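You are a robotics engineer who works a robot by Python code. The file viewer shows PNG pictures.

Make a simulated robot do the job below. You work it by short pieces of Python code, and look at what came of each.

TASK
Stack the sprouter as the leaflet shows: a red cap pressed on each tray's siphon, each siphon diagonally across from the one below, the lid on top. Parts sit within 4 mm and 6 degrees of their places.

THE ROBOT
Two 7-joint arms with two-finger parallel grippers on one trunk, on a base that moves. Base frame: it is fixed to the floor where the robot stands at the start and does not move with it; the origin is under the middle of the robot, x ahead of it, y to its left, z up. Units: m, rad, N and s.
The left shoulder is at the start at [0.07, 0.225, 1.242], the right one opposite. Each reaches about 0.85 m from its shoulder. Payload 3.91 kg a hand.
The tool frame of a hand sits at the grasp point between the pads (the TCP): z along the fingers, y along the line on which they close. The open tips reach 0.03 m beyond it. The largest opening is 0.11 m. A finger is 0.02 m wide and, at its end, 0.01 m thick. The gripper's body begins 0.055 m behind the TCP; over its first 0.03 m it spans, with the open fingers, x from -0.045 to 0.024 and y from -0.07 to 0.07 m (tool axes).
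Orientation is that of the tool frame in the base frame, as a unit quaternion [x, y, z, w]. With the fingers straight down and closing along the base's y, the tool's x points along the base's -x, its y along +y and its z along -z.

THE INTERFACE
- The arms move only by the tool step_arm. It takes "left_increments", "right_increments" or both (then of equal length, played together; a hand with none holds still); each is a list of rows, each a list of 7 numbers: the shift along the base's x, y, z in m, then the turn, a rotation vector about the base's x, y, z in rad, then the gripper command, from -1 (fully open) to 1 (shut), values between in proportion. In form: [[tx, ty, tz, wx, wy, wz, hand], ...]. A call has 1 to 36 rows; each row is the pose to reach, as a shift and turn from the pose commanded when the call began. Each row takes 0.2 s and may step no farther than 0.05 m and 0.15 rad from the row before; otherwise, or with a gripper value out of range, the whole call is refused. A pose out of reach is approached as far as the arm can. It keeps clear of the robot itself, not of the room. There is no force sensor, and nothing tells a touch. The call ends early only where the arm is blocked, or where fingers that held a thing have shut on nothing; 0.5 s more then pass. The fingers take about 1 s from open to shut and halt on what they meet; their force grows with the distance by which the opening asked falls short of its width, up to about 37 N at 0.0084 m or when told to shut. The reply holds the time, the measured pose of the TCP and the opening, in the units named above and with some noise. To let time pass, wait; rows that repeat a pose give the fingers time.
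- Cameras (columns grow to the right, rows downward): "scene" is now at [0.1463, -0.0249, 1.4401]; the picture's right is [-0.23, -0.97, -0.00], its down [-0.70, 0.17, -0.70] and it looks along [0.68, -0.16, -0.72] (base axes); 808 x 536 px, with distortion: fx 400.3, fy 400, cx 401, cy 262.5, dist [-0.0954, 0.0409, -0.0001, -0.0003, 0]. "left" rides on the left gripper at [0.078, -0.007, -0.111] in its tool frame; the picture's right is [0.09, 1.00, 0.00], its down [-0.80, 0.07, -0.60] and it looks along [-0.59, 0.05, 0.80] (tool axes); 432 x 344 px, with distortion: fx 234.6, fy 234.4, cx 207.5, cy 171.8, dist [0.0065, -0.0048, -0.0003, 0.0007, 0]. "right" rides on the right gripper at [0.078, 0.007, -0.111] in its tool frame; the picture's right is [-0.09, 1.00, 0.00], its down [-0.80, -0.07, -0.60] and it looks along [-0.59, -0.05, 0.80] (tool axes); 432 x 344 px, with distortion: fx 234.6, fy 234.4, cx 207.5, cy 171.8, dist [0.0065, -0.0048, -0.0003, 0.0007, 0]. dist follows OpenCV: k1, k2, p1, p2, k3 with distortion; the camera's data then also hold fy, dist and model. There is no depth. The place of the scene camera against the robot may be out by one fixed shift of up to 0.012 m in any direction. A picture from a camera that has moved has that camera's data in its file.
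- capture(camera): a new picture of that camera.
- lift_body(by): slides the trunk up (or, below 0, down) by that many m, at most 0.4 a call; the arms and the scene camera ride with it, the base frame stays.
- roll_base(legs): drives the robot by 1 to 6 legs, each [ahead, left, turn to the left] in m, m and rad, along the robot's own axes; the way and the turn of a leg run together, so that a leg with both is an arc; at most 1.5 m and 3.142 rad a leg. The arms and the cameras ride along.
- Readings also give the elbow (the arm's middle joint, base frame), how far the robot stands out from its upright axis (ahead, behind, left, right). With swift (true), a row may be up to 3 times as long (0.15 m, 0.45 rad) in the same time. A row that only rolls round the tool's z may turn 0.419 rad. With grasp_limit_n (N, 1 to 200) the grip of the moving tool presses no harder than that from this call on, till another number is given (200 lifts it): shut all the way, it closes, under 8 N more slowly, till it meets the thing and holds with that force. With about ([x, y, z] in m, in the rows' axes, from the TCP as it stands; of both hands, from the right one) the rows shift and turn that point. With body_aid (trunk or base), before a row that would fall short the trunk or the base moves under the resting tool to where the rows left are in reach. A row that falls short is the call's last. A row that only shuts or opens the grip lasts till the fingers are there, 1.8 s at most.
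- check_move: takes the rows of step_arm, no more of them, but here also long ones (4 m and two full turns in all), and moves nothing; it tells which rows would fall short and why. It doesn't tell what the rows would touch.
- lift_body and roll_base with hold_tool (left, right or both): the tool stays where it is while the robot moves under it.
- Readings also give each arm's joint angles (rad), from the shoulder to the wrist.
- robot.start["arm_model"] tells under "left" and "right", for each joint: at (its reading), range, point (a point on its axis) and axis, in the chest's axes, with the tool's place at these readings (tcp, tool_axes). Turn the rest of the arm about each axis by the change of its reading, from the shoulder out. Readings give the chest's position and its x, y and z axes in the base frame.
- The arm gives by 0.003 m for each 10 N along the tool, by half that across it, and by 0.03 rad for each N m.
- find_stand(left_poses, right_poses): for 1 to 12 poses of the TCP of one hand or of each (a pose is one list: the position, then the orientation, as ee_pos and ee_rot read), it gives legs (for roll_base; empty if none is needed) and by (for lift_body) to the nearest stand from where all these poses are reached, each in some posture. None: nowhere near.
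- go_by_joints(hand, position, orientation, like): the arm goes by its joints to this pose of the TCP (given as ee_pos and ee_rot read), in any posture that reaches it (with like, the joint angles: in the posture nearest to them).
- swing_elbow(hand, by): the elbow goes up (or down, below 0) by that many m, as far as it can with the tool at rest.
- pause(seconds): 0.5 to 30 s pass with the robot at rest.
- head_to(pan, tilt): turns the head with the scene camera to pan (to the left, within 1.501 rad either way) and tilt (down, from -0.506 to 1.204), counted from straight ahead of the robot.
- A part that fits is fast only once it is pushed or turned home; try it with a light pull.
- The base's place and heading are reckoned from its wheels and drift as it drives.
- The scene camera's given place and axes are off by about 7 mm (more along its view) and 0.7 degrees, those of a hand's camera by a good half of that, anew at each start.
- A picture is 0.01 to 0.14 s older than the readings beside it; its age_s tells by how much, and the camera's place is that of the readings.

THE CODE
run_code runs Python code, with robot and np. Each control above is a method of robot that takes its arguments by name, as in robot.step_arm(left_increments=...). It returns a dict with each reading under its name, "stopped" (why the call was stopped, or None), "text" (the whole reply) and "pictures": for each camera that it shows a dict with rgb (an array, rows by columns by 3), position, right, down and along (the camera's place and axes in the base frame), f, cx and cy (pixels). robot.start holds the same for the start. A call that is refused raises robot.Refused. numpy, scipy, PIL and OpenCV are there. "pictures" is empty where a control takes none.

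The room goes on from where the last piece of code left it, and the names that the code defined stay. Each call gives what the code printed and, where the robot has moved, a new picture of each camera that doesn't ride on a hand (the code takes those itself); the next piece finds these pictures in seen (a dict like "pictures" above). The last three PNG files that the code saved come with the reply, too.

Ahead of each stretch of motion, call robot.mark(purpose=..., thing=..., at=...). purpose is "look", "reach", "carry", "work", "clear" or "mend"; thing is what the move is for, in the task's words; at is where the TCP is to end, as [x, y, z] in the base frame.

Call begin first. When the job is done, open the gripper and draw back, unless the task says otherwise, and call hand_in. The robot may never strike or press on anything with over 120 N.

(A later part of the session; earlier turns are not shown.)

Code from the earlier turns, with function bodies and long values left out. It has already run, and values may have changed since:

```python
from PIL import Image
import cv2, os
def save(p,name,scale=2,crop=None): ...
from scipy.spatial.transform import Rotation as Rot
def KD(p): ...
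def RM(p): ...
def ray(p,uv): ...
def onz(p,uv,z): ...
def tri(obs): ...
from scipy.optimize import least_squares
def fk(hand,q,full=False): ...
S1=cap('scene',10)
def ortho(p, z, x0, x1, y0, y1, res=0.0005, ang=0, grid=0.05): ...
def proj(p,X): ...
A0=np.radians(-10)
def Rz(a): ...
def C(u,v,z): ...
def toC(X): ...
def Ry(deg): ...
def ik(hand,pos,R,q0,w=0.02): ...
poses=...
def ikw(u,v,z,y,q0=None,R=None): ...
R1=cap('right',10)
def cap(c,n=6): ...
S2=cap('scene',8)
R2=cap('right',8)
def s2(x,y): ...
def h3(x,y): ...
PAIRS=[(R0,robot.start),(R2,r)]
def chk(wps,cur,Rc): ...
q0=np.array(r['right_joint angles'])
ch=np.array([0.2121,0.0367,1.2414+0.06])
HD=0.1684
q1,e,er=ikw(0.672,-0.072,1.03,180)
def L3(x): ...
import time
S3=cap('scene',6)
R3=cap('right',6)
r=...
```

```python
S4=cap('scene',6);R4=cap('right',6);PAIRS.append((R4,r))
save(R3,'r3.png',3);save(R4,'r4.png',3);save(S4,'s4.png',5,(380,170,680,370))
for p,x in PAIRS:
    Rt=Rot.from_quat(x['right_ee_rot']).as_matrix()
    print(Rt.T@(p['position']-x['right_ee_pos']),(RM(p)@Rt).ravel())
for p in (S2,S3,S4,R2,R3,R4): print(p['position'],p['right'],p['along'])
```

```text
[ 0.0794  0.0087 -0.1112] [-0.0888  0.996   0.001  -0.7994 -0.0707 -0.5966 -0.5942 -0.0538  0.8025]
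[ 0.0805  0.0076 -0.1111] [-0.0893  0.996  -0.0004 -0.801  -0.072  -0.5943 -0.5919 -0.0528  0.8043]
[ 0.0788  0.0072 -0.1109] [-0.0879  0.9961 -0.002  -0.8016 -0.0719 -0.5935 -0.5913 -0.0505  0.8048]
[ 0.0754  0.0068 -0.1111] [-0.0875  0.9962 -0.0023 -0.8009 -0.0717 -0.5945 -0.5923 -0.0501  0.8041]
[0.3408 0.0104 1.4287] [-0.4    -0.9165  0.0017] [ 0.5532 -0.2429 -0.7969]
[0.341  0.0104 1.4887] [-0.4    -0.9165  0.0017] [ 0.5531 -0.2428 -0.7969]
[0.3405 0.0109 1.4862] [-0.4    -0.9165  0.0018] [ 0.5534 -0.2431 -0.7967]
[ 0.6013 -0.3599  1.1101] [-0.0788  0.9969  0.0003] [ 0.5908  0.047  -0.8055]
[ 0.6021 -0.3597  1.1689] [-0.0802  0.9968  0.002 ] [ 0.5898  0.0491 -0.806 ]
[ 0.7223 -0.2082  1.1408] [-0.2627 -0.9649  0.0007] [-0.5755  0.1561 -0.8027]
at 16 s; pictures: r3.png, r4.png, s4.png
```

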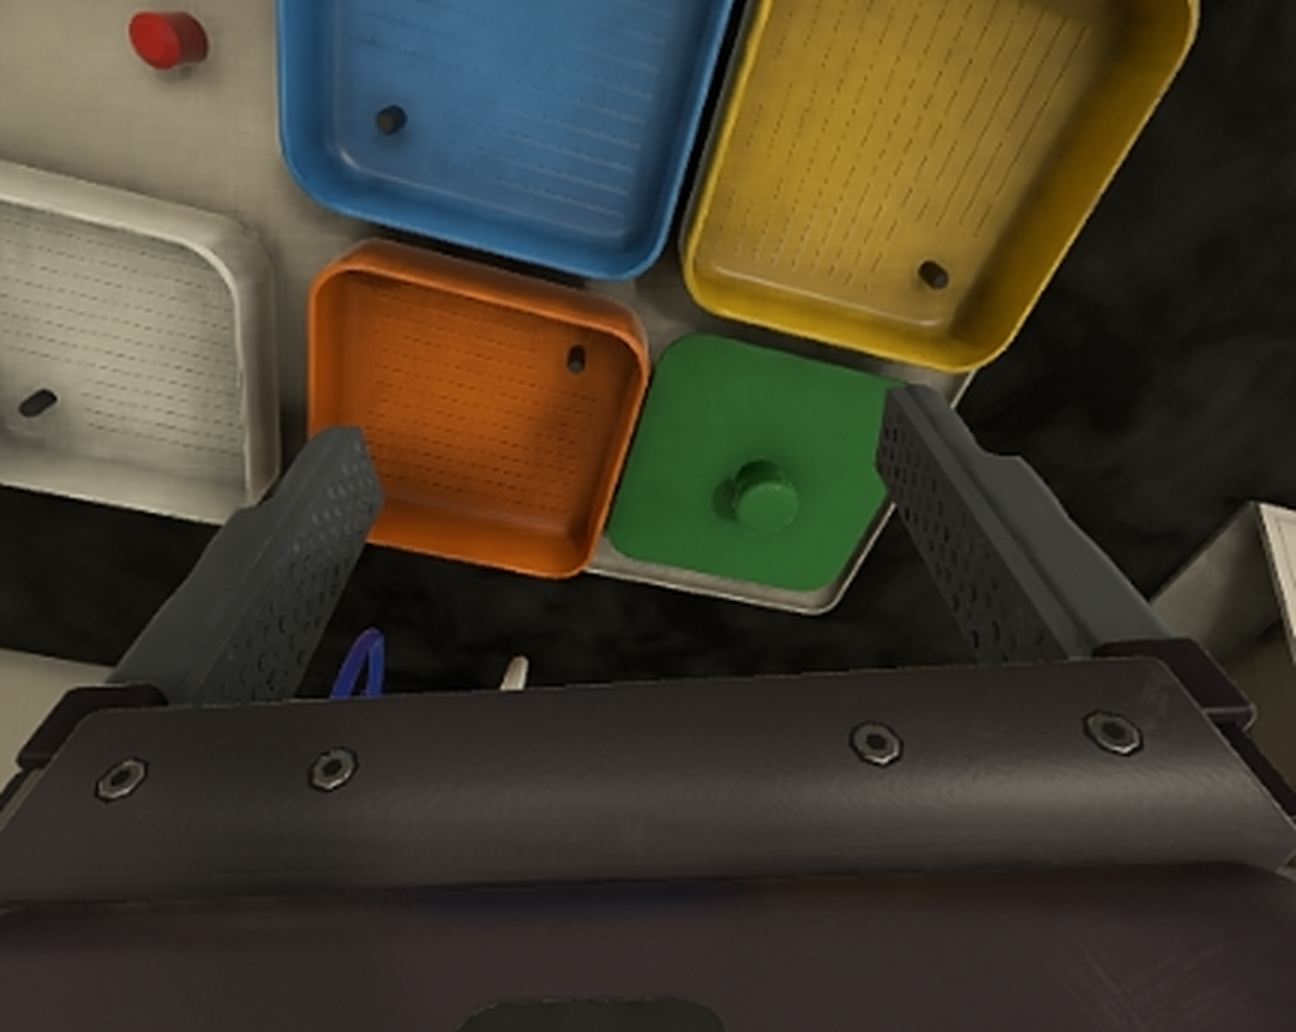

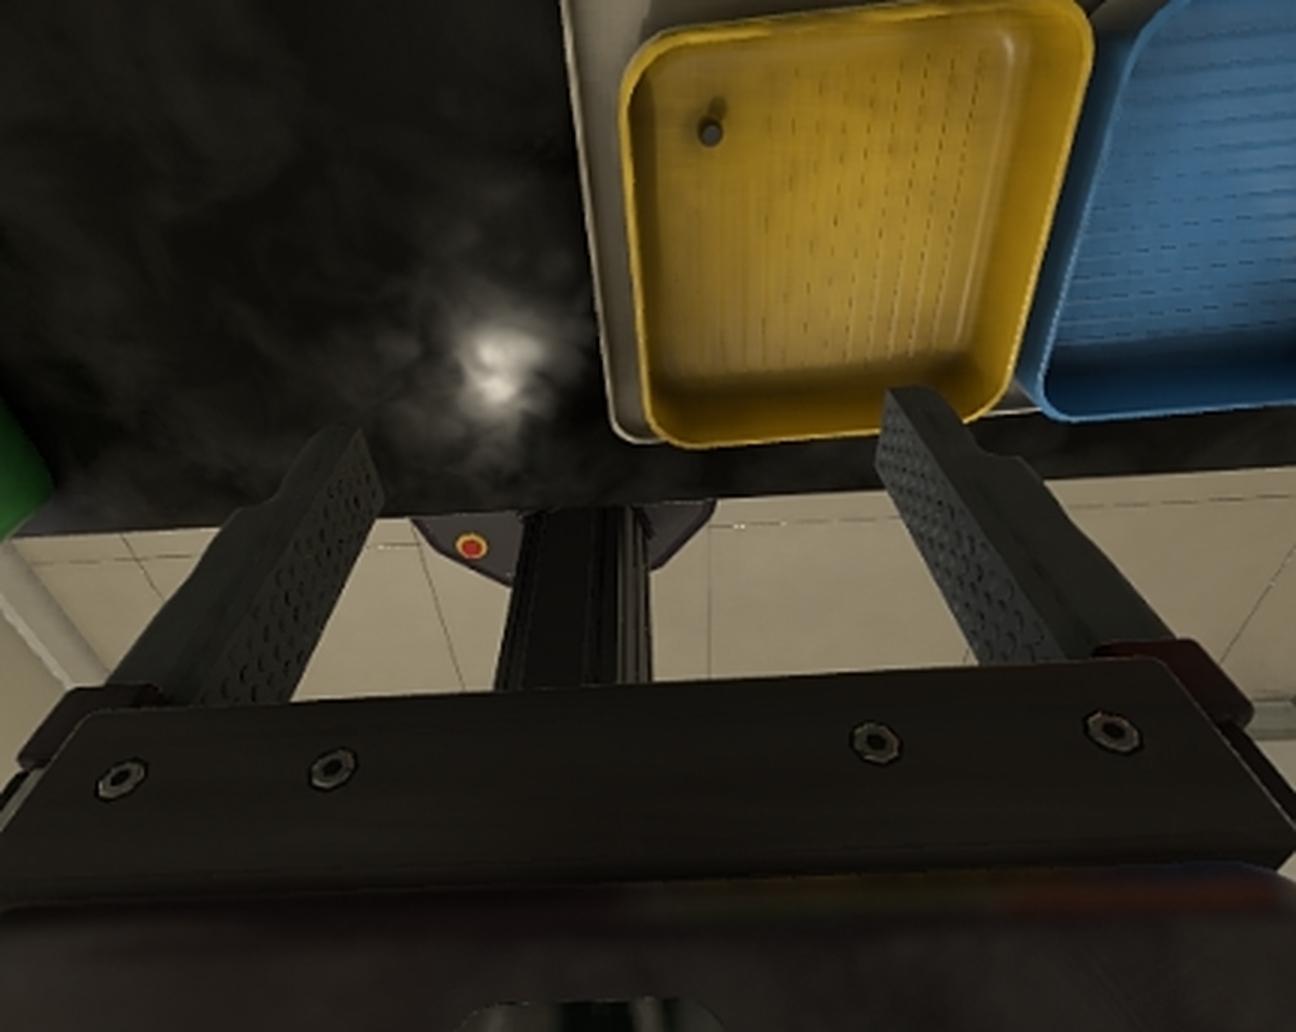

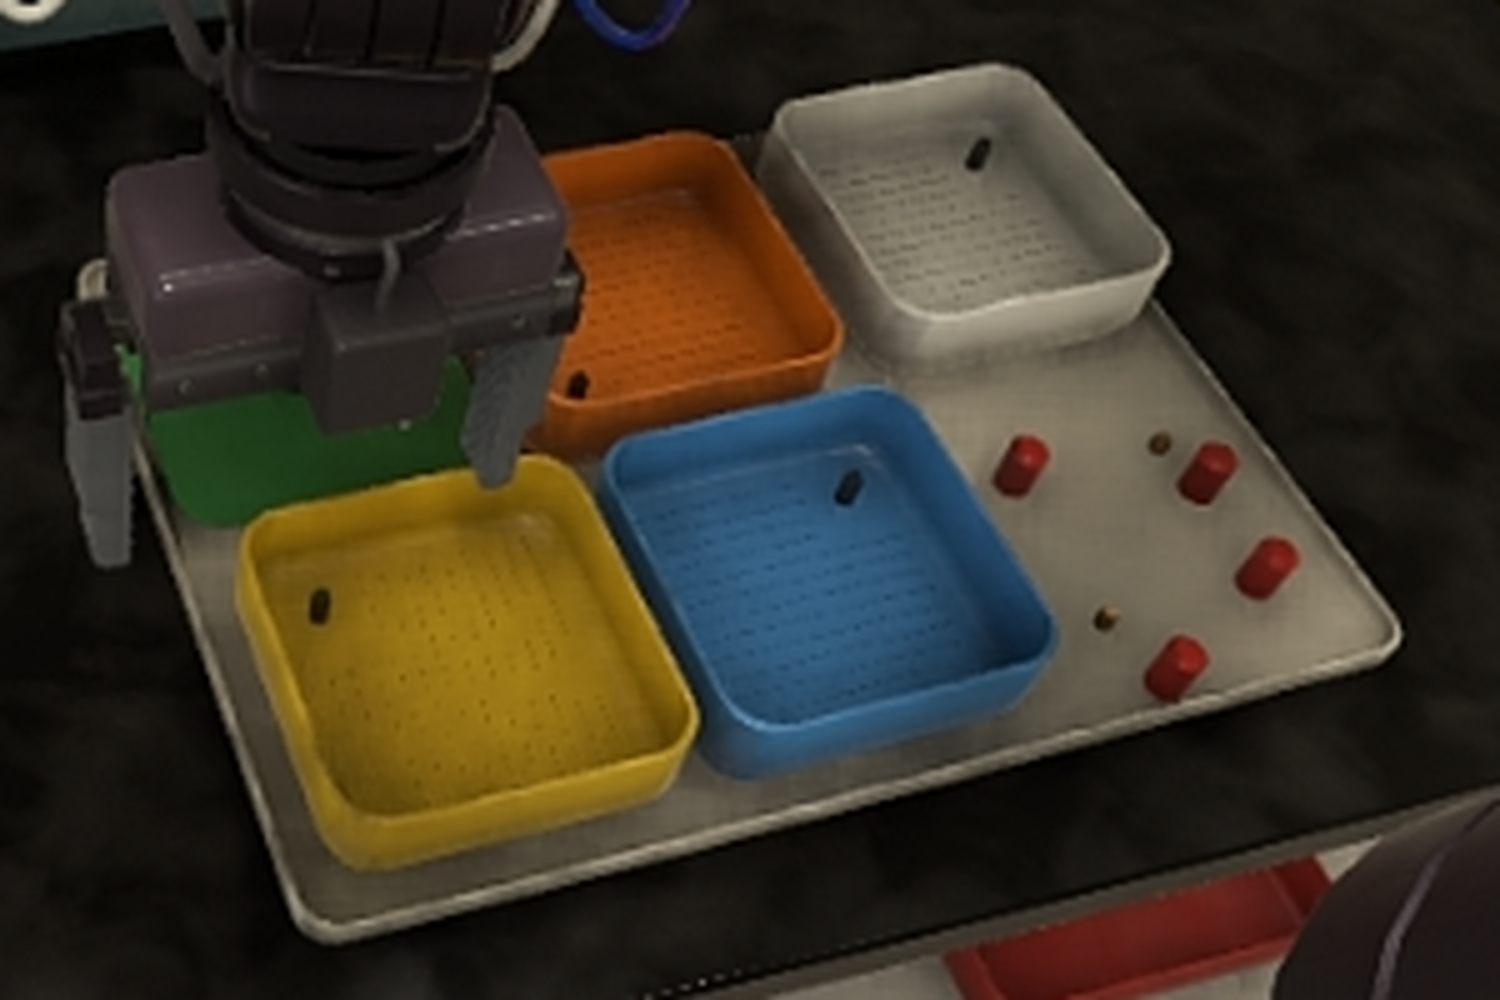

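```python
from scipy.ndimage import map_coordinates, gaussian_filter1d, label
def blob(p,uv,kind,rad=9):
    x,y=int(round(uv[0])),int(round(uv[1]))
    x0,y0=max(x-rad,0),max(y-rad,0)
    w=p['f32'][y0:y+rad+1,x0:x+rad+1]
    w=cv2.resize(w,None,fx=8,fy=8,interpolation=cv2.INTER_CUBIC)
    if kind=='dark':
        g=w@np.array([.3,.59,.11]);lo=g[(y-y0)*8-12:(y-y0)*8+20,(x-x0)*8-12:(x-x0)*8+20].min();m=g<lo+0.6*(np.median(g)-lo)
    else:
        m=(w[...,1]/(w[...,0]+1))<0.62
    lb,n=label(m);k=lb[(y-y0)*8+4,(x-x0)*8+4]
    if k==0: k=np.argmax(np.bincount(lb.ravel())[1:])+1
    pts=np.argwhere(lb==k)[:,::-1].astype(np.float32)
    M=cv2.moments(cv2.convexHull(pts))
    return np.array([x0+(M['m10']/M['m00']+.5)/8-.5,y0+(M['m01']/M['m00']+.5)/8-.5])
def s4(x,y): return (380+x/5-.5,170+y/5-.5)
PIC=dict(S2=S2,S3=S3,S4=S4,R2=R2,R3=R3,R4=R4)
OBS=[]
def add(pn,nm,uv,kind=None,rad=9):
    u=blob(PIC[pn],uv,kind,rad) if kind else np.array(uv)
    OBS.append((pn,nm,u));print(pn,nm,u-uv)
add('S2','ys',s2(285,565),'dark');add('S2','bs',s2(845,445),'dark');add('S2','c1',s2(1026,424),'red');add('S2','kn',s2(265,283))
add('S4','ys',s4(319,606),'dark');add('S4','bs',s4(848,487),'dark');add('S4','ws',s4(978,155),'dark');add('S4','c1',s4(1021,466),'red')
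add('R2','ys',h3(996,330),'dark',12);add('R2','bs',h3(338,147),'dark',12);add('R2','os',h3(568,424),'dark');add('R2','c1',h3(58,50),'red',22);add('R2','kn',h3(790,588))
add('R3','ys',h3(934,274),'dark');add('R3','bs',h3(390,120),'dark');add('R3','os',h3(576,359),'dark');add('R3','ws',h3(38,403),'dark');add('R3','c1',h3(168,40),'red',18);add('R3','kn',h3(767,507))
add('R4','ys',h3(710,130.5))
def corr(p,c):
    q=dict(p);R=RM(p);q['position']=p['position']+R.T@c[:3]
    R2_=Rot.from_rotvec(c[3:6]).as_matrix().T@R
    q['right'],q['down'],q['along']=R2_
    return q
names=['ys','bs','os','ws','c1','kn']
X0=np.array([tri([(PIC[a],u) for a,n,u in OBS if n==nm])[0] for nm in names])
# nominal camera in tool frame
RCT=np.array([[-0.0884,0.9961,0.0],[-0.801,-0.0711,-0.5944],[-0.5921,-0.0525,0.8042]])
TC=dict(R4);TC['position']=np.array([0.078,0.007,-0.111]);TC['right'],TC['down'],TC['along']=RCT
def f(x):
    res=[x[:3]/0.008,x[3:6]/0.01,x[6:9]/0.003,x[9:12]/0.005]
    for a,n,u in OBS:
        c=x[:6] if a[0]=='S' else x[6:12]
        res.append((proj(corr(PIC[a],c),x[12:].reshape(-1,3)[names.index(n)])[0]-u)/0.4)
    return np.concatenate(res)
s=least_squares(f,np.r_[np.zeros(12),X0.ravel()])
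print(s.x[:6],s.x[6:12]);print(toC(s.x[12:].reshape(-1,3)));print(s.fun[12:].reshape(-1,2).T*0.4)
CS,CH=s.x[:6].copy(),s.x[6:12].copy()
tips=np.array([[sx*0.01,sy*0.055,0.03] for sy in(-1,1) for sx in (1,-1)])
print((proj(TC,tips)+.5)*3,(proj(corr(TC,CH),tips)+.5)*3)
```

```text
S2 ys [-0.1947  0.0943]
S2 bs [-0.0207  0.1879]
S2 c1 [0.0047 0.0276]
S2 kn [0. 0.]
S4 ys [0.1624 0.1623]
S4 bs [0.2066 0.2664]
S4 ws [ 0.2292 -0.1175]
S4 c1 [0.2135 0.0116]
R2 ys [-0.6181  0.5591]
R2 bs [0.1425 0.6277]
R2 os [0.35   0.0657]
R2 c1 [-0.0886 -0.5524]
R2 kn [0. 0.]
R3 ys [-0.199   0.4718]
R3 bs [0.4419 0.2127]
R3 os [ 0.4095 -0.3985]
R3 ws [-0.1801  0.2519]
R3 c1 [-0.1893 -0.257 ]
R3 kn [0. 0.]
R4 ys [0. 0.]
[-0.0071 -0.0059 -0.0062  0.0032  0.0128  0.0051] [ 0.0011 -0.0005  0.001   0.0049 -0.0015 -0.0063]
[[ 0.7099 -0.1048  0.8767]
 [ 0.7091 -0.3215  0.8803]
 [ 0.78   -0.2375  0.881 ]
 [ 0.8602 -0.4637  0.8869]
 [ 0.7044 -0.3983  0.8767]
 [ 0.8256 -0.1339  0.892 ]]
[[-0.0727 -0.0445  0.2873  0.0275 -0.1875 -0.1646  0.1958 -0.0327  0.2178  0.094   0.146   0.2367  0.2109 -0.3108 -0.1862 -0.1726  0.0694 -0.1696
  -0.3341  0.018 ]
 [-0.0896 -0.1224 -0.1106  0.4025 -0.2033  0.0512  0.0722 -0.0013 -0.3073  0.1354  0.019   0.4102  0.4608  0.128  -0.249  -0.0225  0.083  -0.5138
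  -0.2449  0.005 ]]
[[373.8892 405.0684]
 [398.8576 479.7246]
 [875.1264 364.2104]
 [864.4307 444.5739]] [[369.1307 408.7475]
 [394.0991 483.7816]
 [873.3295 370.792 ]
 [862.4614 451.4077]]
at 16 s; pictures: none, as the robot has not moved
```

```python
def rsq(h,rc,ns=9,nc=4):
    # points and outward normals of a rounded square
    Pn=[];N=[]
    for k in range(4):
        a=k*np.pi/2;n=np.array([np.cos(a),np.sin(a)]);t=np.array([-n[1],n[0]])
        for s in (np.arange(ns)+.5)/ns*2-1: Pn.append(n*h+t*s*(h-rc));N.append(n)
        for b in (np.arange(nc)+.5)/nc*np.pi/2:
            m=n*np.cos(b)+t*np.sin(b);Pn.append((n+t)*(h-rc)+m*rc);N.append(m)
    return np.array(Pn),np.array(N)
_A,NRM=rsq(1,0);_B=rsq(0,1)[0]
NRM3=np.c_[NRM,np.zeros(len(NRM))]
def rim(pose,h,rc,dz=0):
    # pose: u,v,z,yaw[,rx,ry] in the counter frame -> base frame points, normals
    R=Rz(pose[3])
    if len(pose)>4: R=Rot.from_rotvec([pose[4],pose[5],0]).as_matrix()@R
    Pn=np.c_[_A*h+_B*rc,np.full(len(_A),dz)]@R.T+pose[:3]
    return Pn@Rz(A0).T,NRM3@R.T@Rz(A0).T
def iscol(rgb,col):
    hsv=cv2.cvtColor(np.clip(rgb,0,255).reshape(-1,1,3).astype(np.float32)/255,cv2.COLOR_RGB2HSV).reshape(rgb.shape)
    H,S,V=hsv[...,0],hsv[...,1],hsv[...,2]
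    return {'y':(H>38)&(H<58)&(S>0.55)&(V>.2),'o':(H>14)&(H<34)&(S>0.6)&(V>.2),'b':(H>190)&(H<225)&(S>0.35)&(V>.15),'g':(H>95)&(H<150)&(S>0.35)&(V>.12),'w':(S<0.25)&(V>0.4),'r':((H<12)|(H>345))&(S>.55)&(V>.15)}[col]
def prof(p,uv,n,ts):
    xy=uv[:,None,:]+n[:,None,:]*ts[None,:,None]
    return np.stack([map_coordinates(p['f32'][...,c],[xy[...,1],xy[...,0]],order=3,mode='nearest') for c in range(3)],-1)
def edges(p,X,N,col,w=3,sel='sil',outcol=None):
    uv=proj(p,X);T=np.cross([0,0,1],N);t=proj(p,X+T*1e-3)-uv;t/=np.linalg.norm(t,axis=1)[:,None]
    n=np.c_[t[:,1],-t[:,0]];n*=np.sign(np.sum((proj(p,X+N*1e-3)-uv)*n,1))[:,None]
    ts=np.arange(-w-3,w+3.01,0.1)
    pr=np.mean([prof(p,uv+t*k,n,ts) for k in(-1.5,-.5,.5,1.5)],0)
    g=np.linalg.norm(gaussian_filter1d(pr,5,axis=1,order=1),axis=2)*10
    H,W=p['rgb'].shape[:2];out=[]
    view=p['position']-X;view/=np.linalg.norm(view,axis=1)[:,None];fac=np.sum(view*N,1)
    ic=iscol(pr,col);oc=iscol(pr,outcol) if outcol else None
    for i in range(len(X)):
        if sel=='sil' and fac[i]>-0.03: continue
        if sel=='front' and fac[i]<0.1: continue
        if not(4<uv[i,0]<W-5 and 4<uv[i,1]<H-5) or (X[i]-p['position'])@p['along']<0.02: continue
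        best=None
        for j in range(30,len(ts)-30):
            if g[i,j]>=g[i,j-1] and g[i,j]>g[i,j+1] and g[i,j]>8 and ic[i,j-20] and (not ic[i,j+22] if oc is None else oc[i,j+20]):
                if best is None or g[i,j]>g[i,best]: best=j
        if best is not None: out.append((i,*(uv[i]+n[i]*ts[best]),*n[i]))
    return np.array(out).reshape(-1,5)
def overlay(p,curves,name,scale=3,crop=None,pts=()):
    H,W=p['rgb'].shape[:2];crop=crop or (0,0,W,H)
    im=np.array(Image.fromarray(p['rgb']).crop(crop).resize((int((crop[2]-crop[0])*scale),int((crop[3]-crop[1])*scale)),Image.BICUBIC))
    tf=lambda uv:((np.array(uv)+.5-crop[:2])*scale-.5)
    for X in curves:
        cv2.polylines(im,[np.round(tf(proj(p,X))*16).astype(np.int32)],True,(255,0,255),1,cv2.LINE_AA,4)
    for u in pts: cv2.circle(im,tuple(np.round(tf(u)*16).astype(int)),24,(0,255,255),-1,cv2.LINE_AA,4)
    if name: Image.fromarray(im).save(name)
    return im
PAR=dict(cs=CS,ch=CH,shape=np.array([0.065,0.022]),zr=np.array([0.908]),Y=np.array([0.672,-0.141,0.]),B=np.array([0.673,-0.285,0.]),O=np.array([0.815,-0.273,0.]),W=np.array([0.825,-0.428,0.]),G=np.array([0.635,0.272,0.91,0.]),sip=np.array([0.036,-0.028]),c1=np.array([0.7044,-0.3983,0.8767]),kn=np.array([0.8256,-0.1339,0.892]))
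for k in PIC: PAR['d'+k]=np.zeros(6)
SIG=dict(cs=np.array([.008]*3+[.012]*3),ch=np.array([.004]*3+[.007]*3))
def camof(pn,Q=None):
    Q=Q or PAR
    return corr(PIC[pn],Q['cs' if pn[0]=='S' else 'ch']+Q.get('d'+pn,0))
def poseof(o,Q=None):
    Q=Q or PAR
    return np.array([Q[o][0],Q[o][1],Q['zr'][0],Q[o][2]]) if len(Q[o])==3 else Q[o]
SIPS=dict(ys=('Y',1,1),bs=('B',1,-1),os=('O',-1,1),ws=('W',1,-1))
def pointof(n,Q=None):
    Q=Q or PAR
    if n in SIPS:
        o,a,b=SIPS[n];ps=poseof(o,Q);return C(*(ps[:3]+Rz(ps[3])@[a*Q['sip'][0],b*Q['sip'][0],Q['sip'][1]]))
    return C(*Q[n])
VIEWS=[(pn,o) for pn in PIC for o in 'YBOG']+[('S4','W')]
EDG={}
def extract(views,w):
    for pn,o in views:
        X,N=rim(poseof(o),*PAR['shape']);EDG[pn,o]=edges(camof(pn),X,N,o[0].lower(),w)
EXTRA=[]
def solve(keys=None,verbose=True):
    keys=keys or list(PAR);sz=np.cumsum([0]+[len(PAR[k]) for k in keys])
    def un(x):
        Q=dict(PAR)
        for i,k in enumerate(keys): Q[k]=x[sz[i]:sz[i+1]]
        return Q
    def rob(e): return np.sign(e)*np.sqrt(4*np.log1p(e*e/4))
    def f(x,rep=False):
        Q=un(x);res=[];cams={pn:camof(pn,Q) for pn in PIC}
        for k in keys:
            if k in SIG: res.append(Q[k]/SIG[k])
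            elif k[0]=='d': res.append(Q[k]/np.array([.0003]*3+[.0005]*3))
        for a,n,u in OBS:
            e=proj(cams[a],pointof(n,Q))[0]-u;res.append(rob(e/0.3))
            if rep and np.abs(e).max()>0.5: print(a,n,e)
        rims={}
        for (pn,o),E in EDG.items():
            if len(E)==0: continue
            if o not in rims: rims[o]=rim(poseof(o,Q),*Q['shape'])[0]
            e=np.sum((proj(cams[pn],rims[o][E[:,0].astype(int)])-E[:,1:3])*E[:,3:5],1);res.append(rob(e/0.4))
            if rep: print(pn,o,len(e),'%.2f/%.2f'%(np.median(e),np.median(np.abs(e))),end='; ')
        for fn in EXTRA:
            e=fn(Q,cams);res.append(e)
            if rep: print('\nextra',np.round(e,1))
        return np.concatenate(res)
    s=least_squares(f,np.concatenate([PAR[k] for k in keys]),x_scale=0.001,method='lm',max_nfev=None,ftol=1e-5,xtol=1e-7)
    PAR.update(un(s.x))
    if verbose:
        f(s.x,True);print()
        sd=np.sqrt(np.diag(np.linalg.pinv(s.jac.T@s.jac)))
        for i,k in enumerate(keys):
            if k[0]!='d' or np.abs(PAR[k]).max()>0.0004: print(k,PAR[k],'+-',sd[sz[i]:sz[i+1]])
t0=time.time()
extract(VIEWS,6);solve(verbose=False);extract(VIEWS,3);solve(verbose=False);extract(VIEWS,1.5);solve()
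print(time.time()-t0)
def show(pn,name,scale=3,crop=None):
    os_=[o for a,o in EDG if a==pn and len(EDG[a,o])]
    return overlay(camof(pn),[rim(poseof(o),*PAR['shape'])[0] for o in os_],name,scale,crop,np.concatenate([EDG[pn,o][:,1:3] for o in os_]))
show('S4','a.png',3,(170,170,670,440));show('R3','b.png');show('R4','c.png')
```

```text
R2 ys [ 0.8012 -0.5317]
S2 Y 27 0.02/0.10; S2 B 26 -0.02/0.12; S2 O 15 0.00/0.10; S2 G 27 -0.01/0.08; S3 Y 27 -0.00/0.09; S3 B 26 -0.02/0.12; S3 O 23 -0.09/0.16; S3 G 27 -0.00/0.08; S4 Y 25 -0.09/0.11; S4 B 26 0.04/0.21; S4 O 21 -0.10/0.11; S4 G 27 0.00/0.05; R2 Y 20 -0.01/0.12; R2 B 27 -0.04/0.12; R2 O 29 -0.02/0.08; R3 Y 25 -0.07/0.08; R3 B 27 0.01/0.10; R3 O 29 0.04/0.08; R4 Y 25 0.02/0.08; R4 B 9 -0.02/0.08; S4 W 20 0.00/0.08; 
cs [-0.0067 -0.0077 -0.0052  0.0008  0.0118  0.0069] +- [0.0027 0.0026 0.0039 0.0017 0.0038 0.0047]
ch [ 0.0007 -0.0019  0.0013 -0.0013  0.0018 -0.0073] +- [0.0007 0.0022 0.0029 0.0017 0.0036 0.0047]
shape [0.0666 0.0202] +- [0.0004 0.0003]
zr [0.9042] +- [0.0039]
Y [ 0.6719 -0.1428  0.0102] +- [0.0003 0.0003 0.006 ]
B [ 0.6717 -0.2842  0.0108] +- [0.0008 0.0007 0.006 ]
O [ 0.8205 -0.2745  0.0048] +- [0.001  0.001  0.0062]
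W [ 0.8288 -0.4323  0.0152] +- [0.0018 0.0017 0.0095]
G [ 0.6377  0.2715  0.9056 -0.0123] +- [0.0027 0.0024 0.0043 0.0065]
sip [ 0.0381 -0.0269] +- [0.0002 0.0004]
c1 [ 0.7058 -0.399   0.8735] +- [0.0015 0.0015 0.0042]
kn [ 0.8255 -0.1334  0.8925] +- [0.001  0.0009 0.004 ]
9.121394634246826
at 16 s; pictures: a.png, b.png, c.png
```

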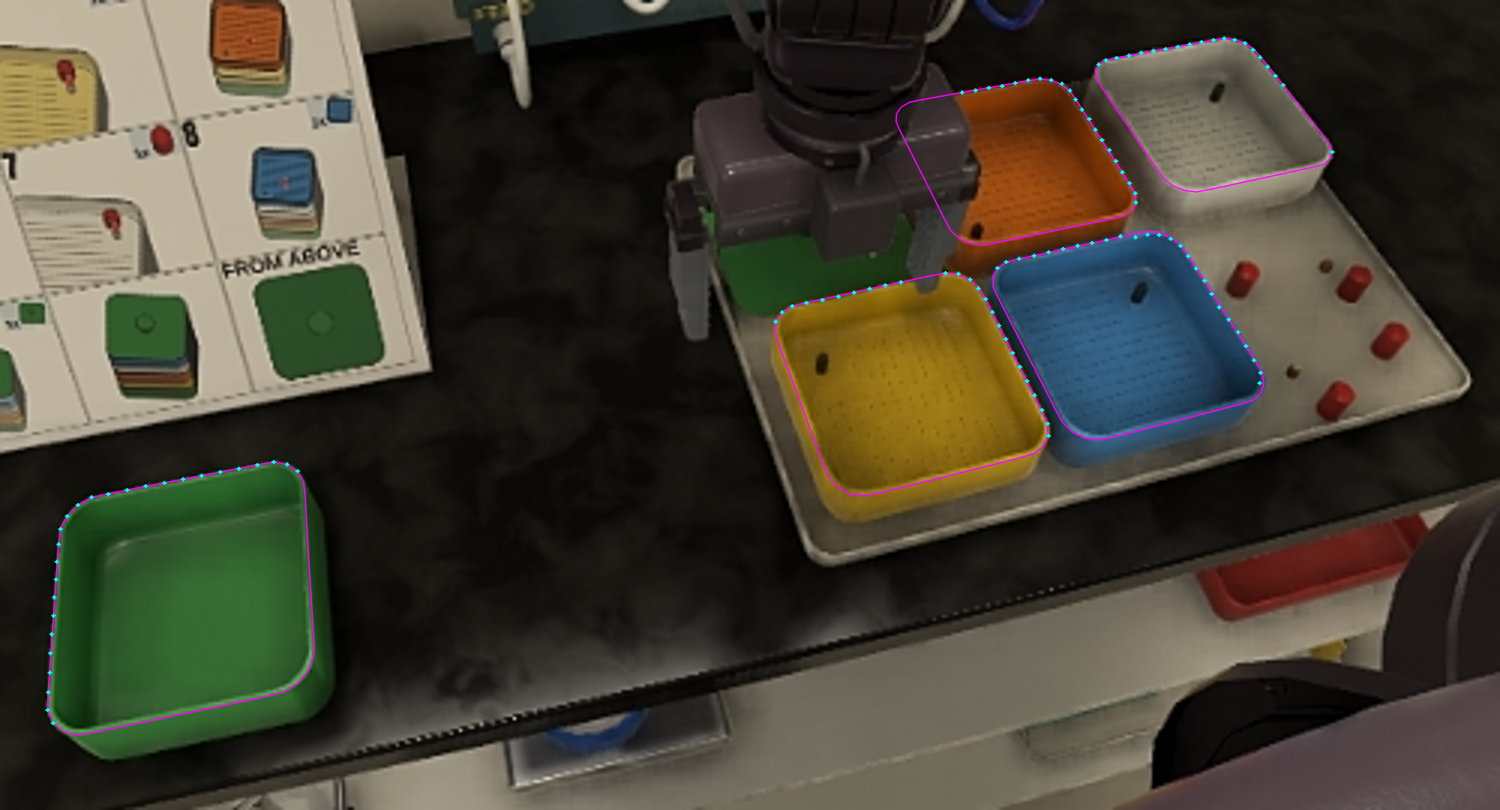

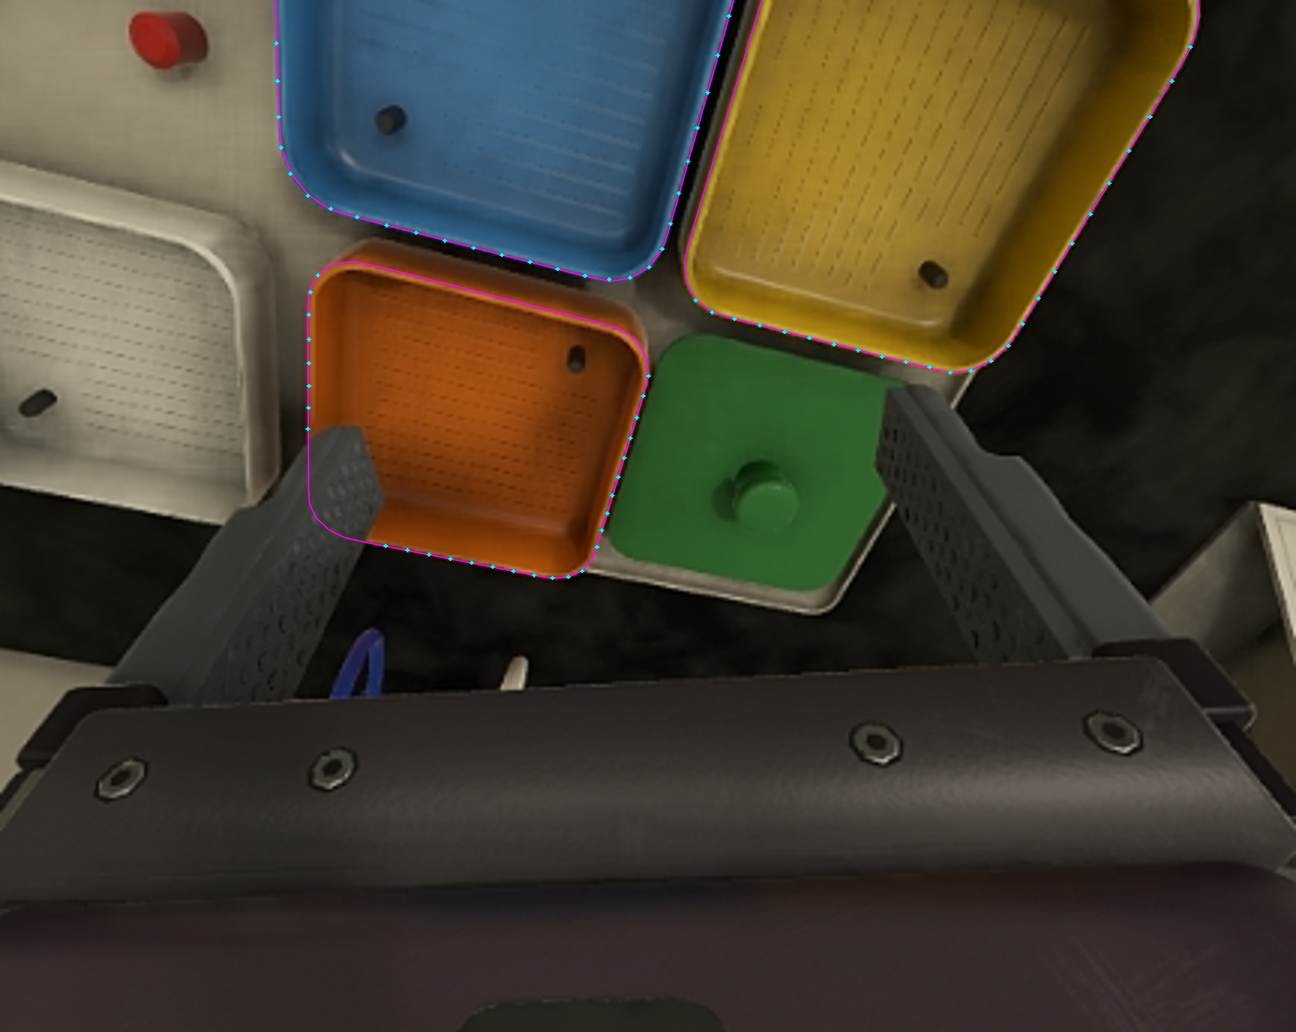

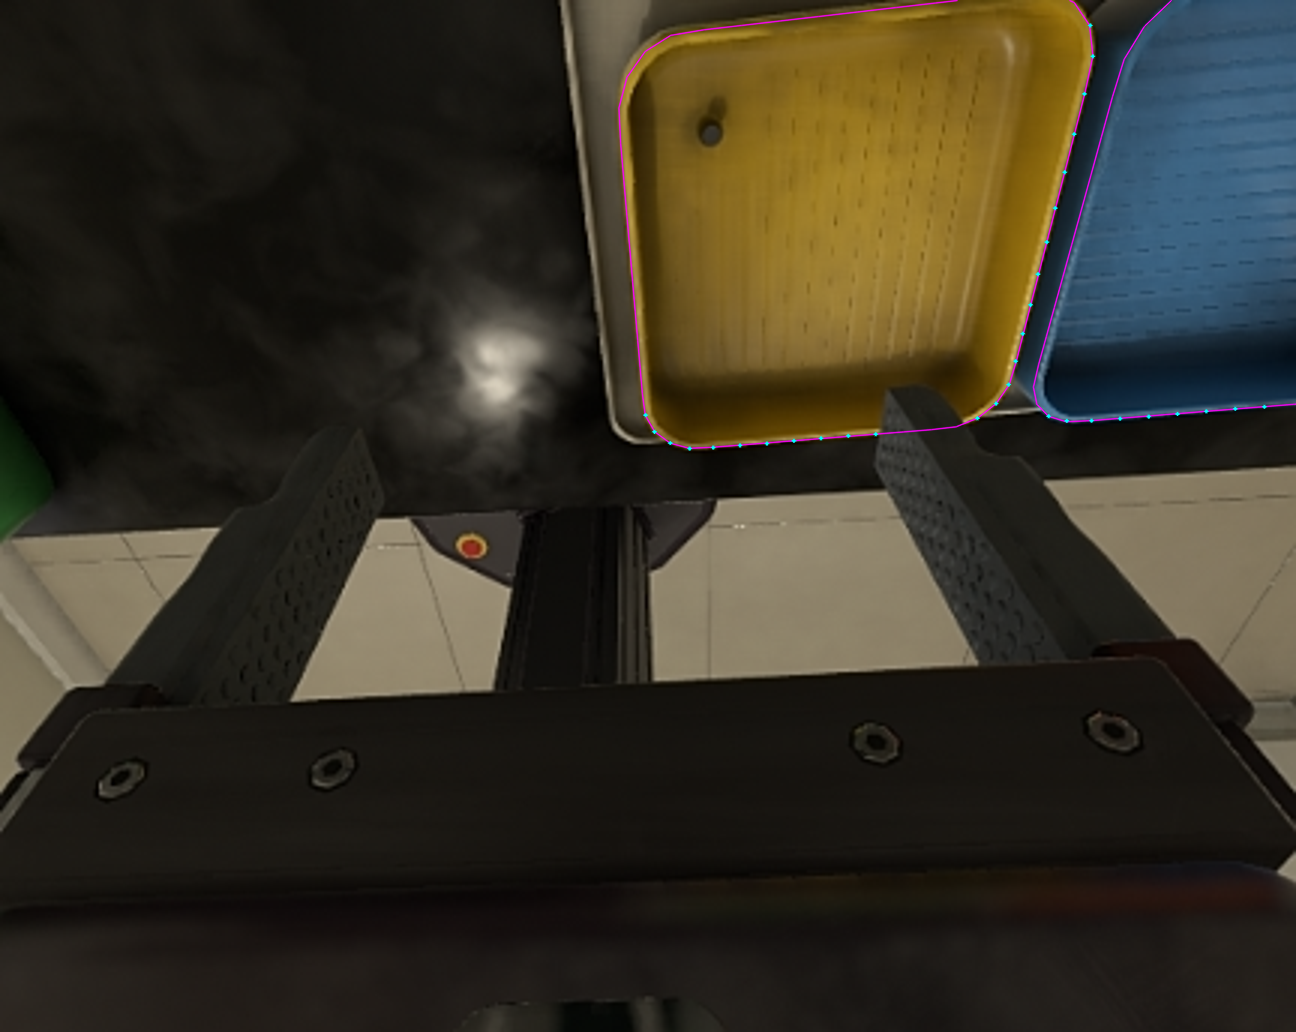

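```python
def zoom(p,crop,scale,gam=1.0,step=10):
    a=np.clip((p['f32']/255)**gam*255,0,255).astype(np.uint8)
    im=np.array(Image.fromarray(a).crop(crop).resize(((crop[2]-crop[0])*scale,(crop[3]-crop[1])*scale),Image.BICUBIC))
    for x in range((crop[0]//step+1)*step,crop[2],step):
        X=int((x+.5-crop[0])*scale);cv2.line(im,(X,0),(X,8),(255,255,255));cv2.putText(im,str(x),(X-12,20),0,.4,(255,255,255))
    for y in range((crop[1]//step+1)*step,crop[3],step):
        Y=int((y+.5-crop[1])*scale);cv2.line(im,(0,Y),(8,Y),(255,255,255));cv2.putText(im,str(y),(10,Y+4),0,.4,(255,255,255))
    return im
Image.fromarray(np.hstack([zoom(R2,(60,130,140,200),10,.6),zoom(R2,(280,120,360,190),10,.6)])).save('a.png')
Image.fromarray(np.hstack([zoom(R2,(x-15,y-15,x+15,y+15),12,.6) for x,y in[(40,259),(110,256),(292,248),(371,244)]])).save('b.png')
Image.fromarray(np.hstack([zoom(S2,(480,150,580,240),8,.6),zoom(S4,(390,205,500,295),8,.6)])).save('c.png')
```

```text
at 16 s; pictures: a.png, b.png, c.png
```

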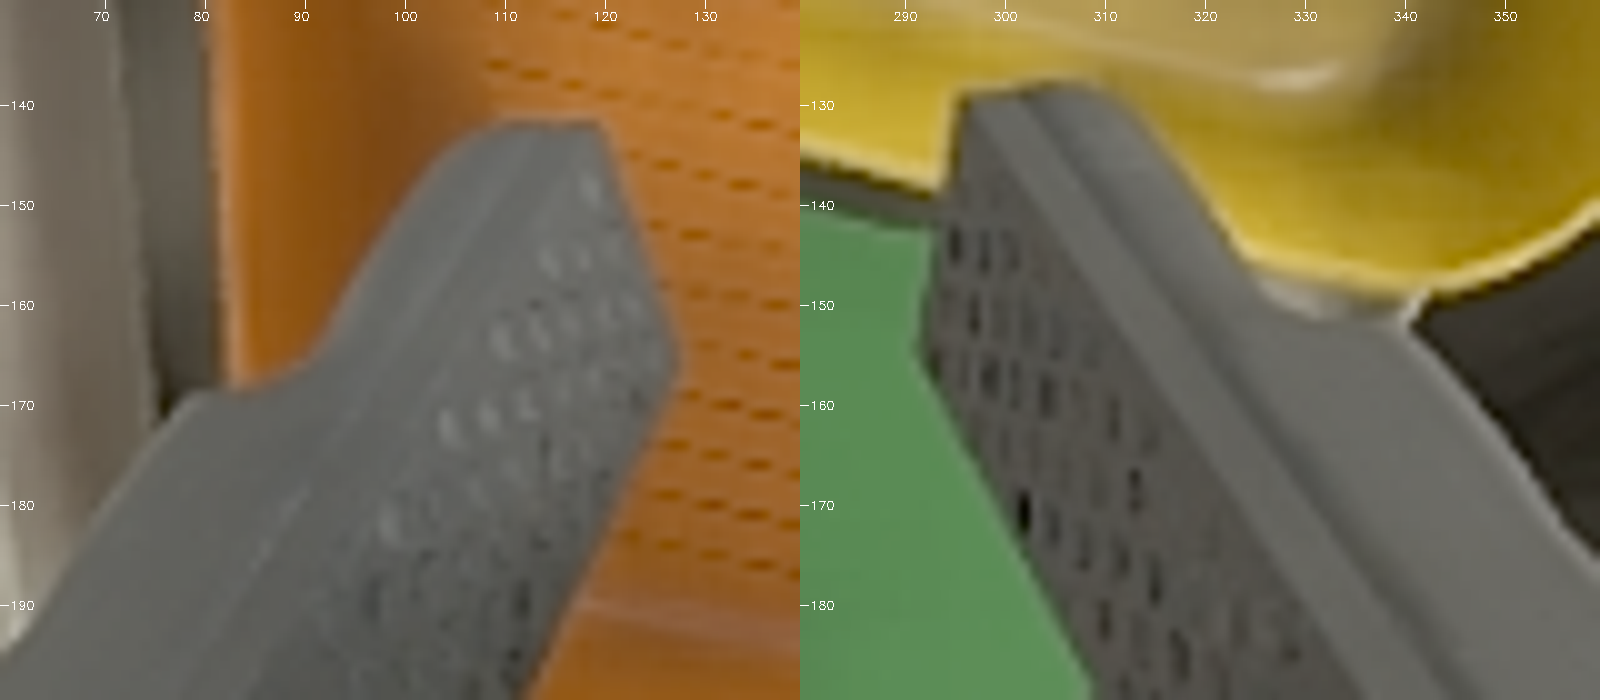

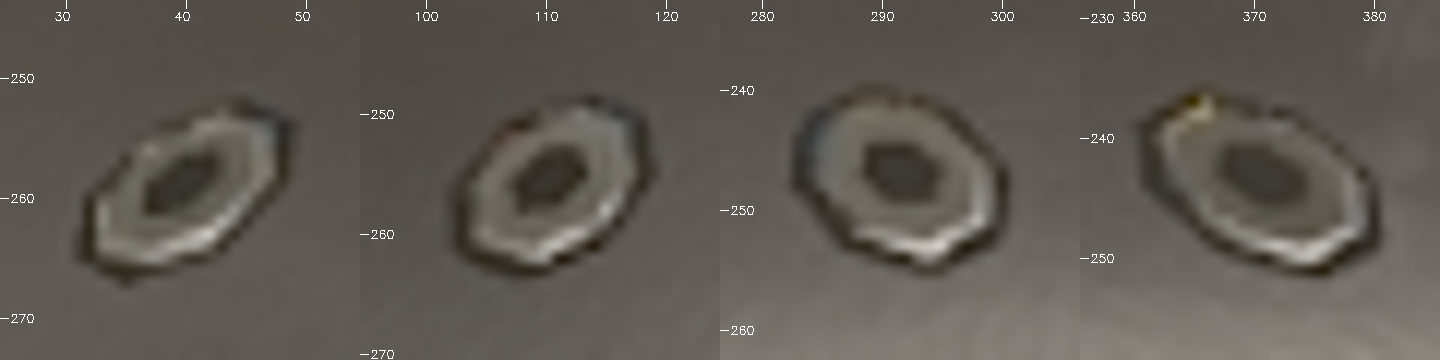

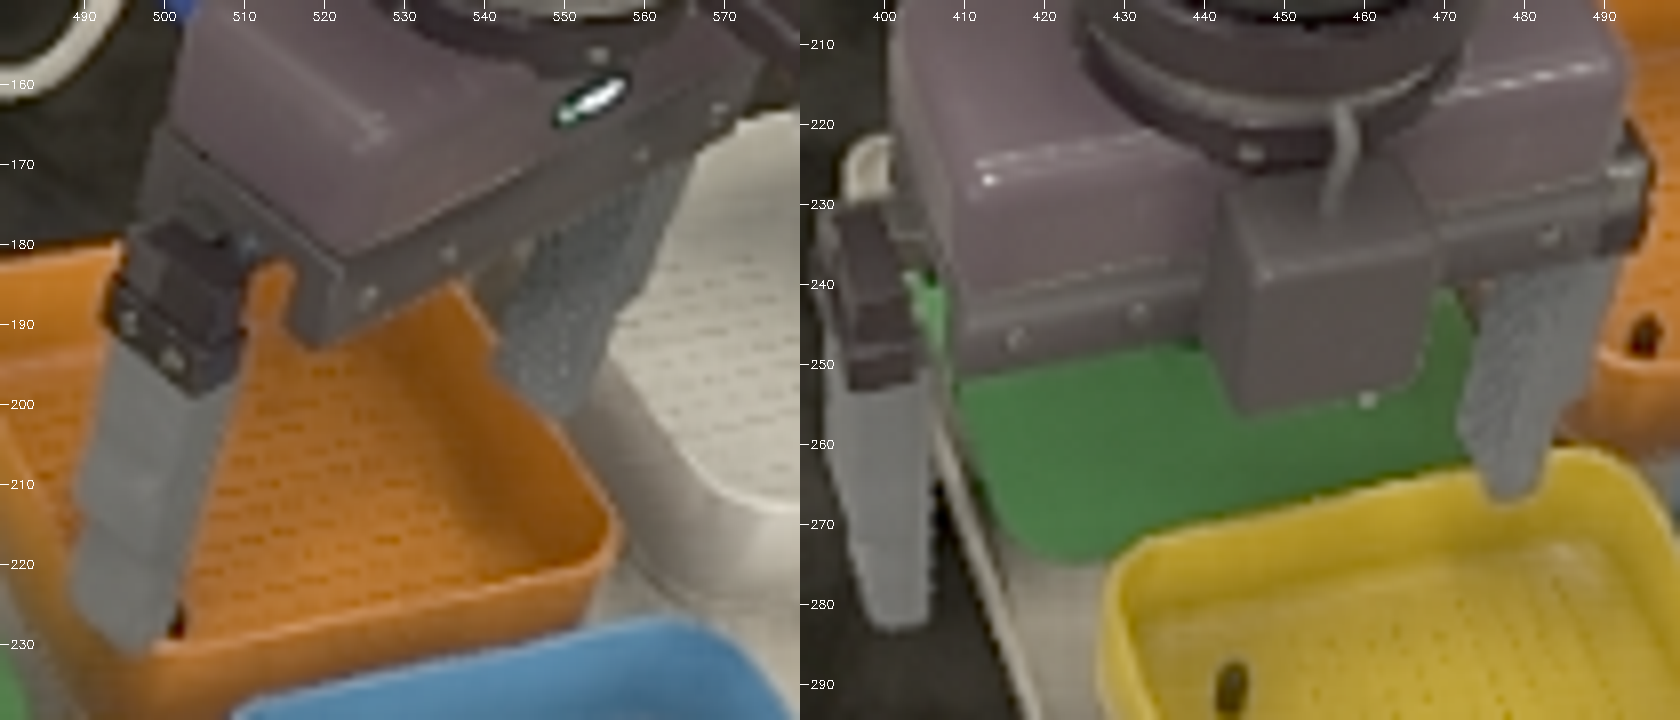

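```python
RCT=RM(TC)
def toolpose(p):
    Rt=RM(p).T@RCT;return p['position']-Rt@TC['position'],Rt
PAR['scr']=np.array([0.024,0.027,0.05,-0.06]);PAR['pad']=np.array([0.01,0.055,0.025])
def ex_tool(Q,cams):
    tc=corr(TC,Q['ch']);xs,y1,y2,zs=Q['scr'];xp,yp,zp=Q['pad']
    e=[(proj(tc,[[xs,-y2,zs],[xs,-y1,zs],[xs,y1,zs],[xs,y2,zs]])-[(39.7,258.8),(110.2,255.3),(291.5,246.8),(370.8,243.1)]).ravel()/0.2]
    e.append((proj(tc,[[xp,-yp,zp],[-xp,-yp,zp],[xp,yp,zp],[-xp,yp,zp]])-[(119.5,141.5),(127.7,166),(295.2,128.7),(291,154.7)]).ravel()/0.4)
    e.append([(yp-0.055)/0.0003])
    t,R=toolpose(R2);e.append((proj(cams['S2'],np.array([[xs,y2,zs],[xs,y1,zs],[xs,-y1,zs],[xs,-y2,zs]])@R.T+t)-[(525.5,186.3),(535.3,181.3),(559.6,168.7),(568.8,164)]).ravel()/0.4)
    t,R=toolpose(R4);e.append((proj(cams['S4'],np.array([[-xs,-y2,zs],[-xs,-y1,zs],[-xs,y2,zs]])@R.T+t)-[(416.4,246.6),(431.6,243.6),(483.2,233.8)]).ravel()/0.4)
    return np.concatenate(e)
EXTRA[:]=[ex_tool]
solve()
tc=corr(TC,PAR['ch'])
def onplane(p,uv,ax,val):
    d=ray(p,uv);o=p['position'];return o+d*((val-o[ax])/d[:,ax])[:,None]
print(onplane(tc,[(295.2,128.7),(309,127.7),(314,132),(324,147),(330,151.5),(340,152.5),(354,170),(359,177),(391,212)],0,0.01))
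```

```text
R2 ys [ 0.7499 -0.5411]
S2 Y 27 0.05/0.08; S2 B 26 0.03/0.13; S2 O 15 -0.08/0.11; S2 G 27 -0.02/0.07; S3 Y 27 0.01/0.10; S3 B 26 0.01/0.13; S3 O 23 -0.10/0.14; S3 G 27 0.00/0.08; S4 Y 25 -0.07/0.12; S4 B 26 0.11/0.16; S4 O 21 -0.12/0.12; S4 G 27 0.01/0.05; R2 Y 20 -0.07/0.11; R2 B 27 -0.06/0.13; R2 O 29 0.06/0.08; R3 Y 25 -0.09/0.11; R3 B 27 -0.01/0.12; R3 O 29 0.08/0.09; R4 Y 25 0.03/0.09; R4 B 9 -0.06/0.07; S4 W 20 -0.01/0.06; 
extra [-0.4 -0.4  0.3  0.3  0.3  0.1 -0.6  0.3  0.3 -0.   0.8 -0.4 -0.   0.3  0.4  0.6  0.9 -1.2  1.   0.5 -0.1  0.3  0.3  0.9 -0.1 -0.2  0.3  0.6  0.4
  0.6  0.4]

cs [-0.0065 -0.0061 -0.0065  0.0023  0.0111  0.007 ] +- [0.001  0.0023 0.0031 0.0013 0.0016 0.0011]
ch [-0.     -0.0015  0.0017  0.001   0.0028 -0.0071] +- [0.0001 0.0022 0.0029 0.0015 0.001  0.0008]
shape [0.0669 0.0203] +- [0.0002 0.0003]
zr [0.9031] +- [0.0036]
Y [ 0.6718 -0.1428  0.0101] +- [0.0002 0.0002 0.002 ]
B [ 0.6716 -0.2848  0.0106] +- [0.0003 0.0003 0.0021]
O [ 0.8208 -0.275   0.0044] +- [0.0004 0.0003 0.0027]
W [ 0.8293 -0.4333  0.0153] +- [0.0006 0.0008 0.0076]
G [ 0.6375  0.2727  0.9042 -0.0116] +- [0.0013 0.0012 0.004  0.0032]
sip [ 0.0382 -0.027 ] +- [0.0001 0.0003]
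c1 [ 0.706  -0.4001  0.8721] +- [0.0005 0.0009 0.0039]
kn [ 0.8259 -0.1335  0.8913] +- [0.0007 0.0005 0.0037]
dR3 [-0.0001 -0.0004 -0.0003  0.0002 -0.0004  0.0001] +- [0.0002 0.0002 0.0002 0.0005 0.0005 0.0004]
scr [ 0.0221  0.0253  0.0461 -0.0694] +- [0.0004 0.0001 0.0003 0.0036]
pad [0.0095 0.0553 0.0234] +- [0.0002 0.0002 0.0036]
[[ 0.01    0.055   0.0227]
 [ 0.01    0.0633  0.0227]
 [ 0.01    0.0642  0.0168]
 [ 0.01    0.0632 -0.0005]
 [ 0.01    0.0644 -0.0052]
 [ 0.01    0.0687 -0.0067]
 [ 0.01    0.0683 -0.0218]
 [ 0.01    0.0679 -0.027 ]
 [ 0.01    0.0687 -0.0481]]
at 16 s; pictures: none, as the robot has not moved
```

```python
def cylsil(p,c,rad,z0,z1,n=48):
    a=np.arange(n)*2*np.pi/n
    X=np.vstack([np.c_[c[0]+rad*np.cos(a),c[1]+rad*np.sin(a),np.full(n,z)] for z in(z0,z1)])@Rz(A0).T
    return proj(p,X)
DIRS=np.c_[np.cos(np.arange(24)*np.pi/12),np.sin(np.arange(24)*np.pi/12)]
def support(p,uv,kind,rad=9):
    x,y=int(round(uv[0])),int(round(uv[1]))
    x0,y0=max(x-rad,0),max(y-rad,0)
    w=cv2.resize(p['f32'][y0:y+rad+1,x0:x+rad+1],None,fx=8,fy=8,interpolation=cv2.INTER_CUBIC)
    cy,cx=(y-y0)*8+4,(x-x0)*8+4
    g=w@np.array([.3,.59,.11]) if kind=='dark' else w[...,1]-w[...,0]*0.6
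    lo=np.median(g[cy-10:cy+10,cx-10:cx+10]);m=g<lo+0.5*(np.median(g)-lo)
    lb,n=label(m);k=lb[cy,cx]
    pts=(np.argwhere(lb==k)[:,::-1]+.5)/8-.5+[x0,y0]
    return (pts@DIRS.T).max(0)
def fitcyl(views,c0,kind,r0,hh):
    ob=[(camof(pn),support(PIC[pn],proj(camof(pn),C(*c0))[0],kind,(9 if pn[0]=='S' else 13)*(1 if kind=='dark' else 2))) for pn in views]
    f=lambda x:np.concatenate([(cylsil(p,x[:2],*x[2:])@DIRS.T).max(0)-s for p,s in ob])
    s=least_squares(f,[c0[0],c0[1],r0,c0[2]-hh,c0[2]+hh],x_scale=1e-3,loss='soft_l1',f_scale=.3);return s.x,np.std(s.fun)
print('cap',fitcyl(['S2','S4','R2','R3'],PAR['c1'],'red',.008,.011))
print('sipY',fitcyl(['S2','S4','R2','R3'],toC(pointof('ys')),'dark',.004,.007))
print('sipW',fitcyl(['S4','R3'],toC(pointof('ws')),'dark',.004,.007))
for o,pn in [('G','S2'),('G','S4'),('Y','S2'),('Y','S4'),('B','S2'),('O','R2')]:
    ps=poseof(o).copy();X,N=rim(ps,*PAR['shape'],dz=-0.042 if o=='G' else -0.037);p=camof(pn)
    E=edges(p,X,N,o.lower(),3,'front')
    f=lambda x:np.sum((proj(p,rim(ps,*PAR['shape'],dz=x[0])[0][E[:,0].astype(int)])-E[:,1:3])*E[:,3:5],1)
    s=least_squares(f,[-0.04],x_scale=1e-3,loss='soft_l1',f_scale=.3);print(o,pn,s.x,np.round(s.fun,1))
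Image.fromarray(zoom(R1,(205,185,335,235),11,.8)).save('a.png')
Image.fromarray(zoom(S1,(480,265,590,315),13,.8)).save('b.png')
Image.fromarray(zoom(R2,(0,60,130,190),9,.8)).save('c.png')
```

```text
cap (array([ 0.7058, -0.3995,  0.0075,  0.8612,  0.8826]), np.float64(0.2544789853450974))
sipY (array([ 0.7098, -0.1044,  0.0038,  0.8692,  0.8819]), np.float64(0.5436485784968702))
sipW (array([ 0.8659, -0.4687,  0.0035,  0.8716,  0.886 ]), np.float64(0.12742974728201234))
G S2 [-0.0437] [ 0.1  0.1 -0.1  0.  -0.2  0.1 -0.1  0.1 -0.1  0.1  0.1  0.2  0.   0.1  0.1 -0.2  0.1 -0.1 -0.4 -0.2 -0.2 -0.3 -0.3]
G S4 [-0.0438] [ 0.1  0.1 -0.2  0.  -0.1  0.  -0.1  0.1 -0.1  0.1  0.   0.1  0.   0.  -0.1 -0.2  0.  -0.1 -0.1  0.  -0.2  0.1  0. ]
Y S2 [-0.0331] [ 0.5  0.  -0.2  0.1  0.2  0.1  0.1  0.3  0.2  0.1  0.5  0.2 -1.  -0.  -0.1 -0.  -0.2 -0.1  0.2 -0.1 -0.1 -0.1 -0.1  0.8  0.2]
Y S4 [-0.0326] [ 0.1  0.   0.  -0.2 -0.1  0.2  0.   0.   0.1  0.1  0.3  0.  -0.3 -0.  -0.1 -0.1 -0.  -0.  -0.  -0.2 -0.   0.   0.1  0.4]
B S2 [-0.0323] [ 1.2  1.2 -0.3 -0.4  0.1 -0.1 -0.4 -0.5 -0.6  0.1  0.2  0.9]
O R2 [-0.0318] [ 2.2  1.7 -0.1 -0.2]
at 16 s; pictures: a.png, b.png, c.png
```

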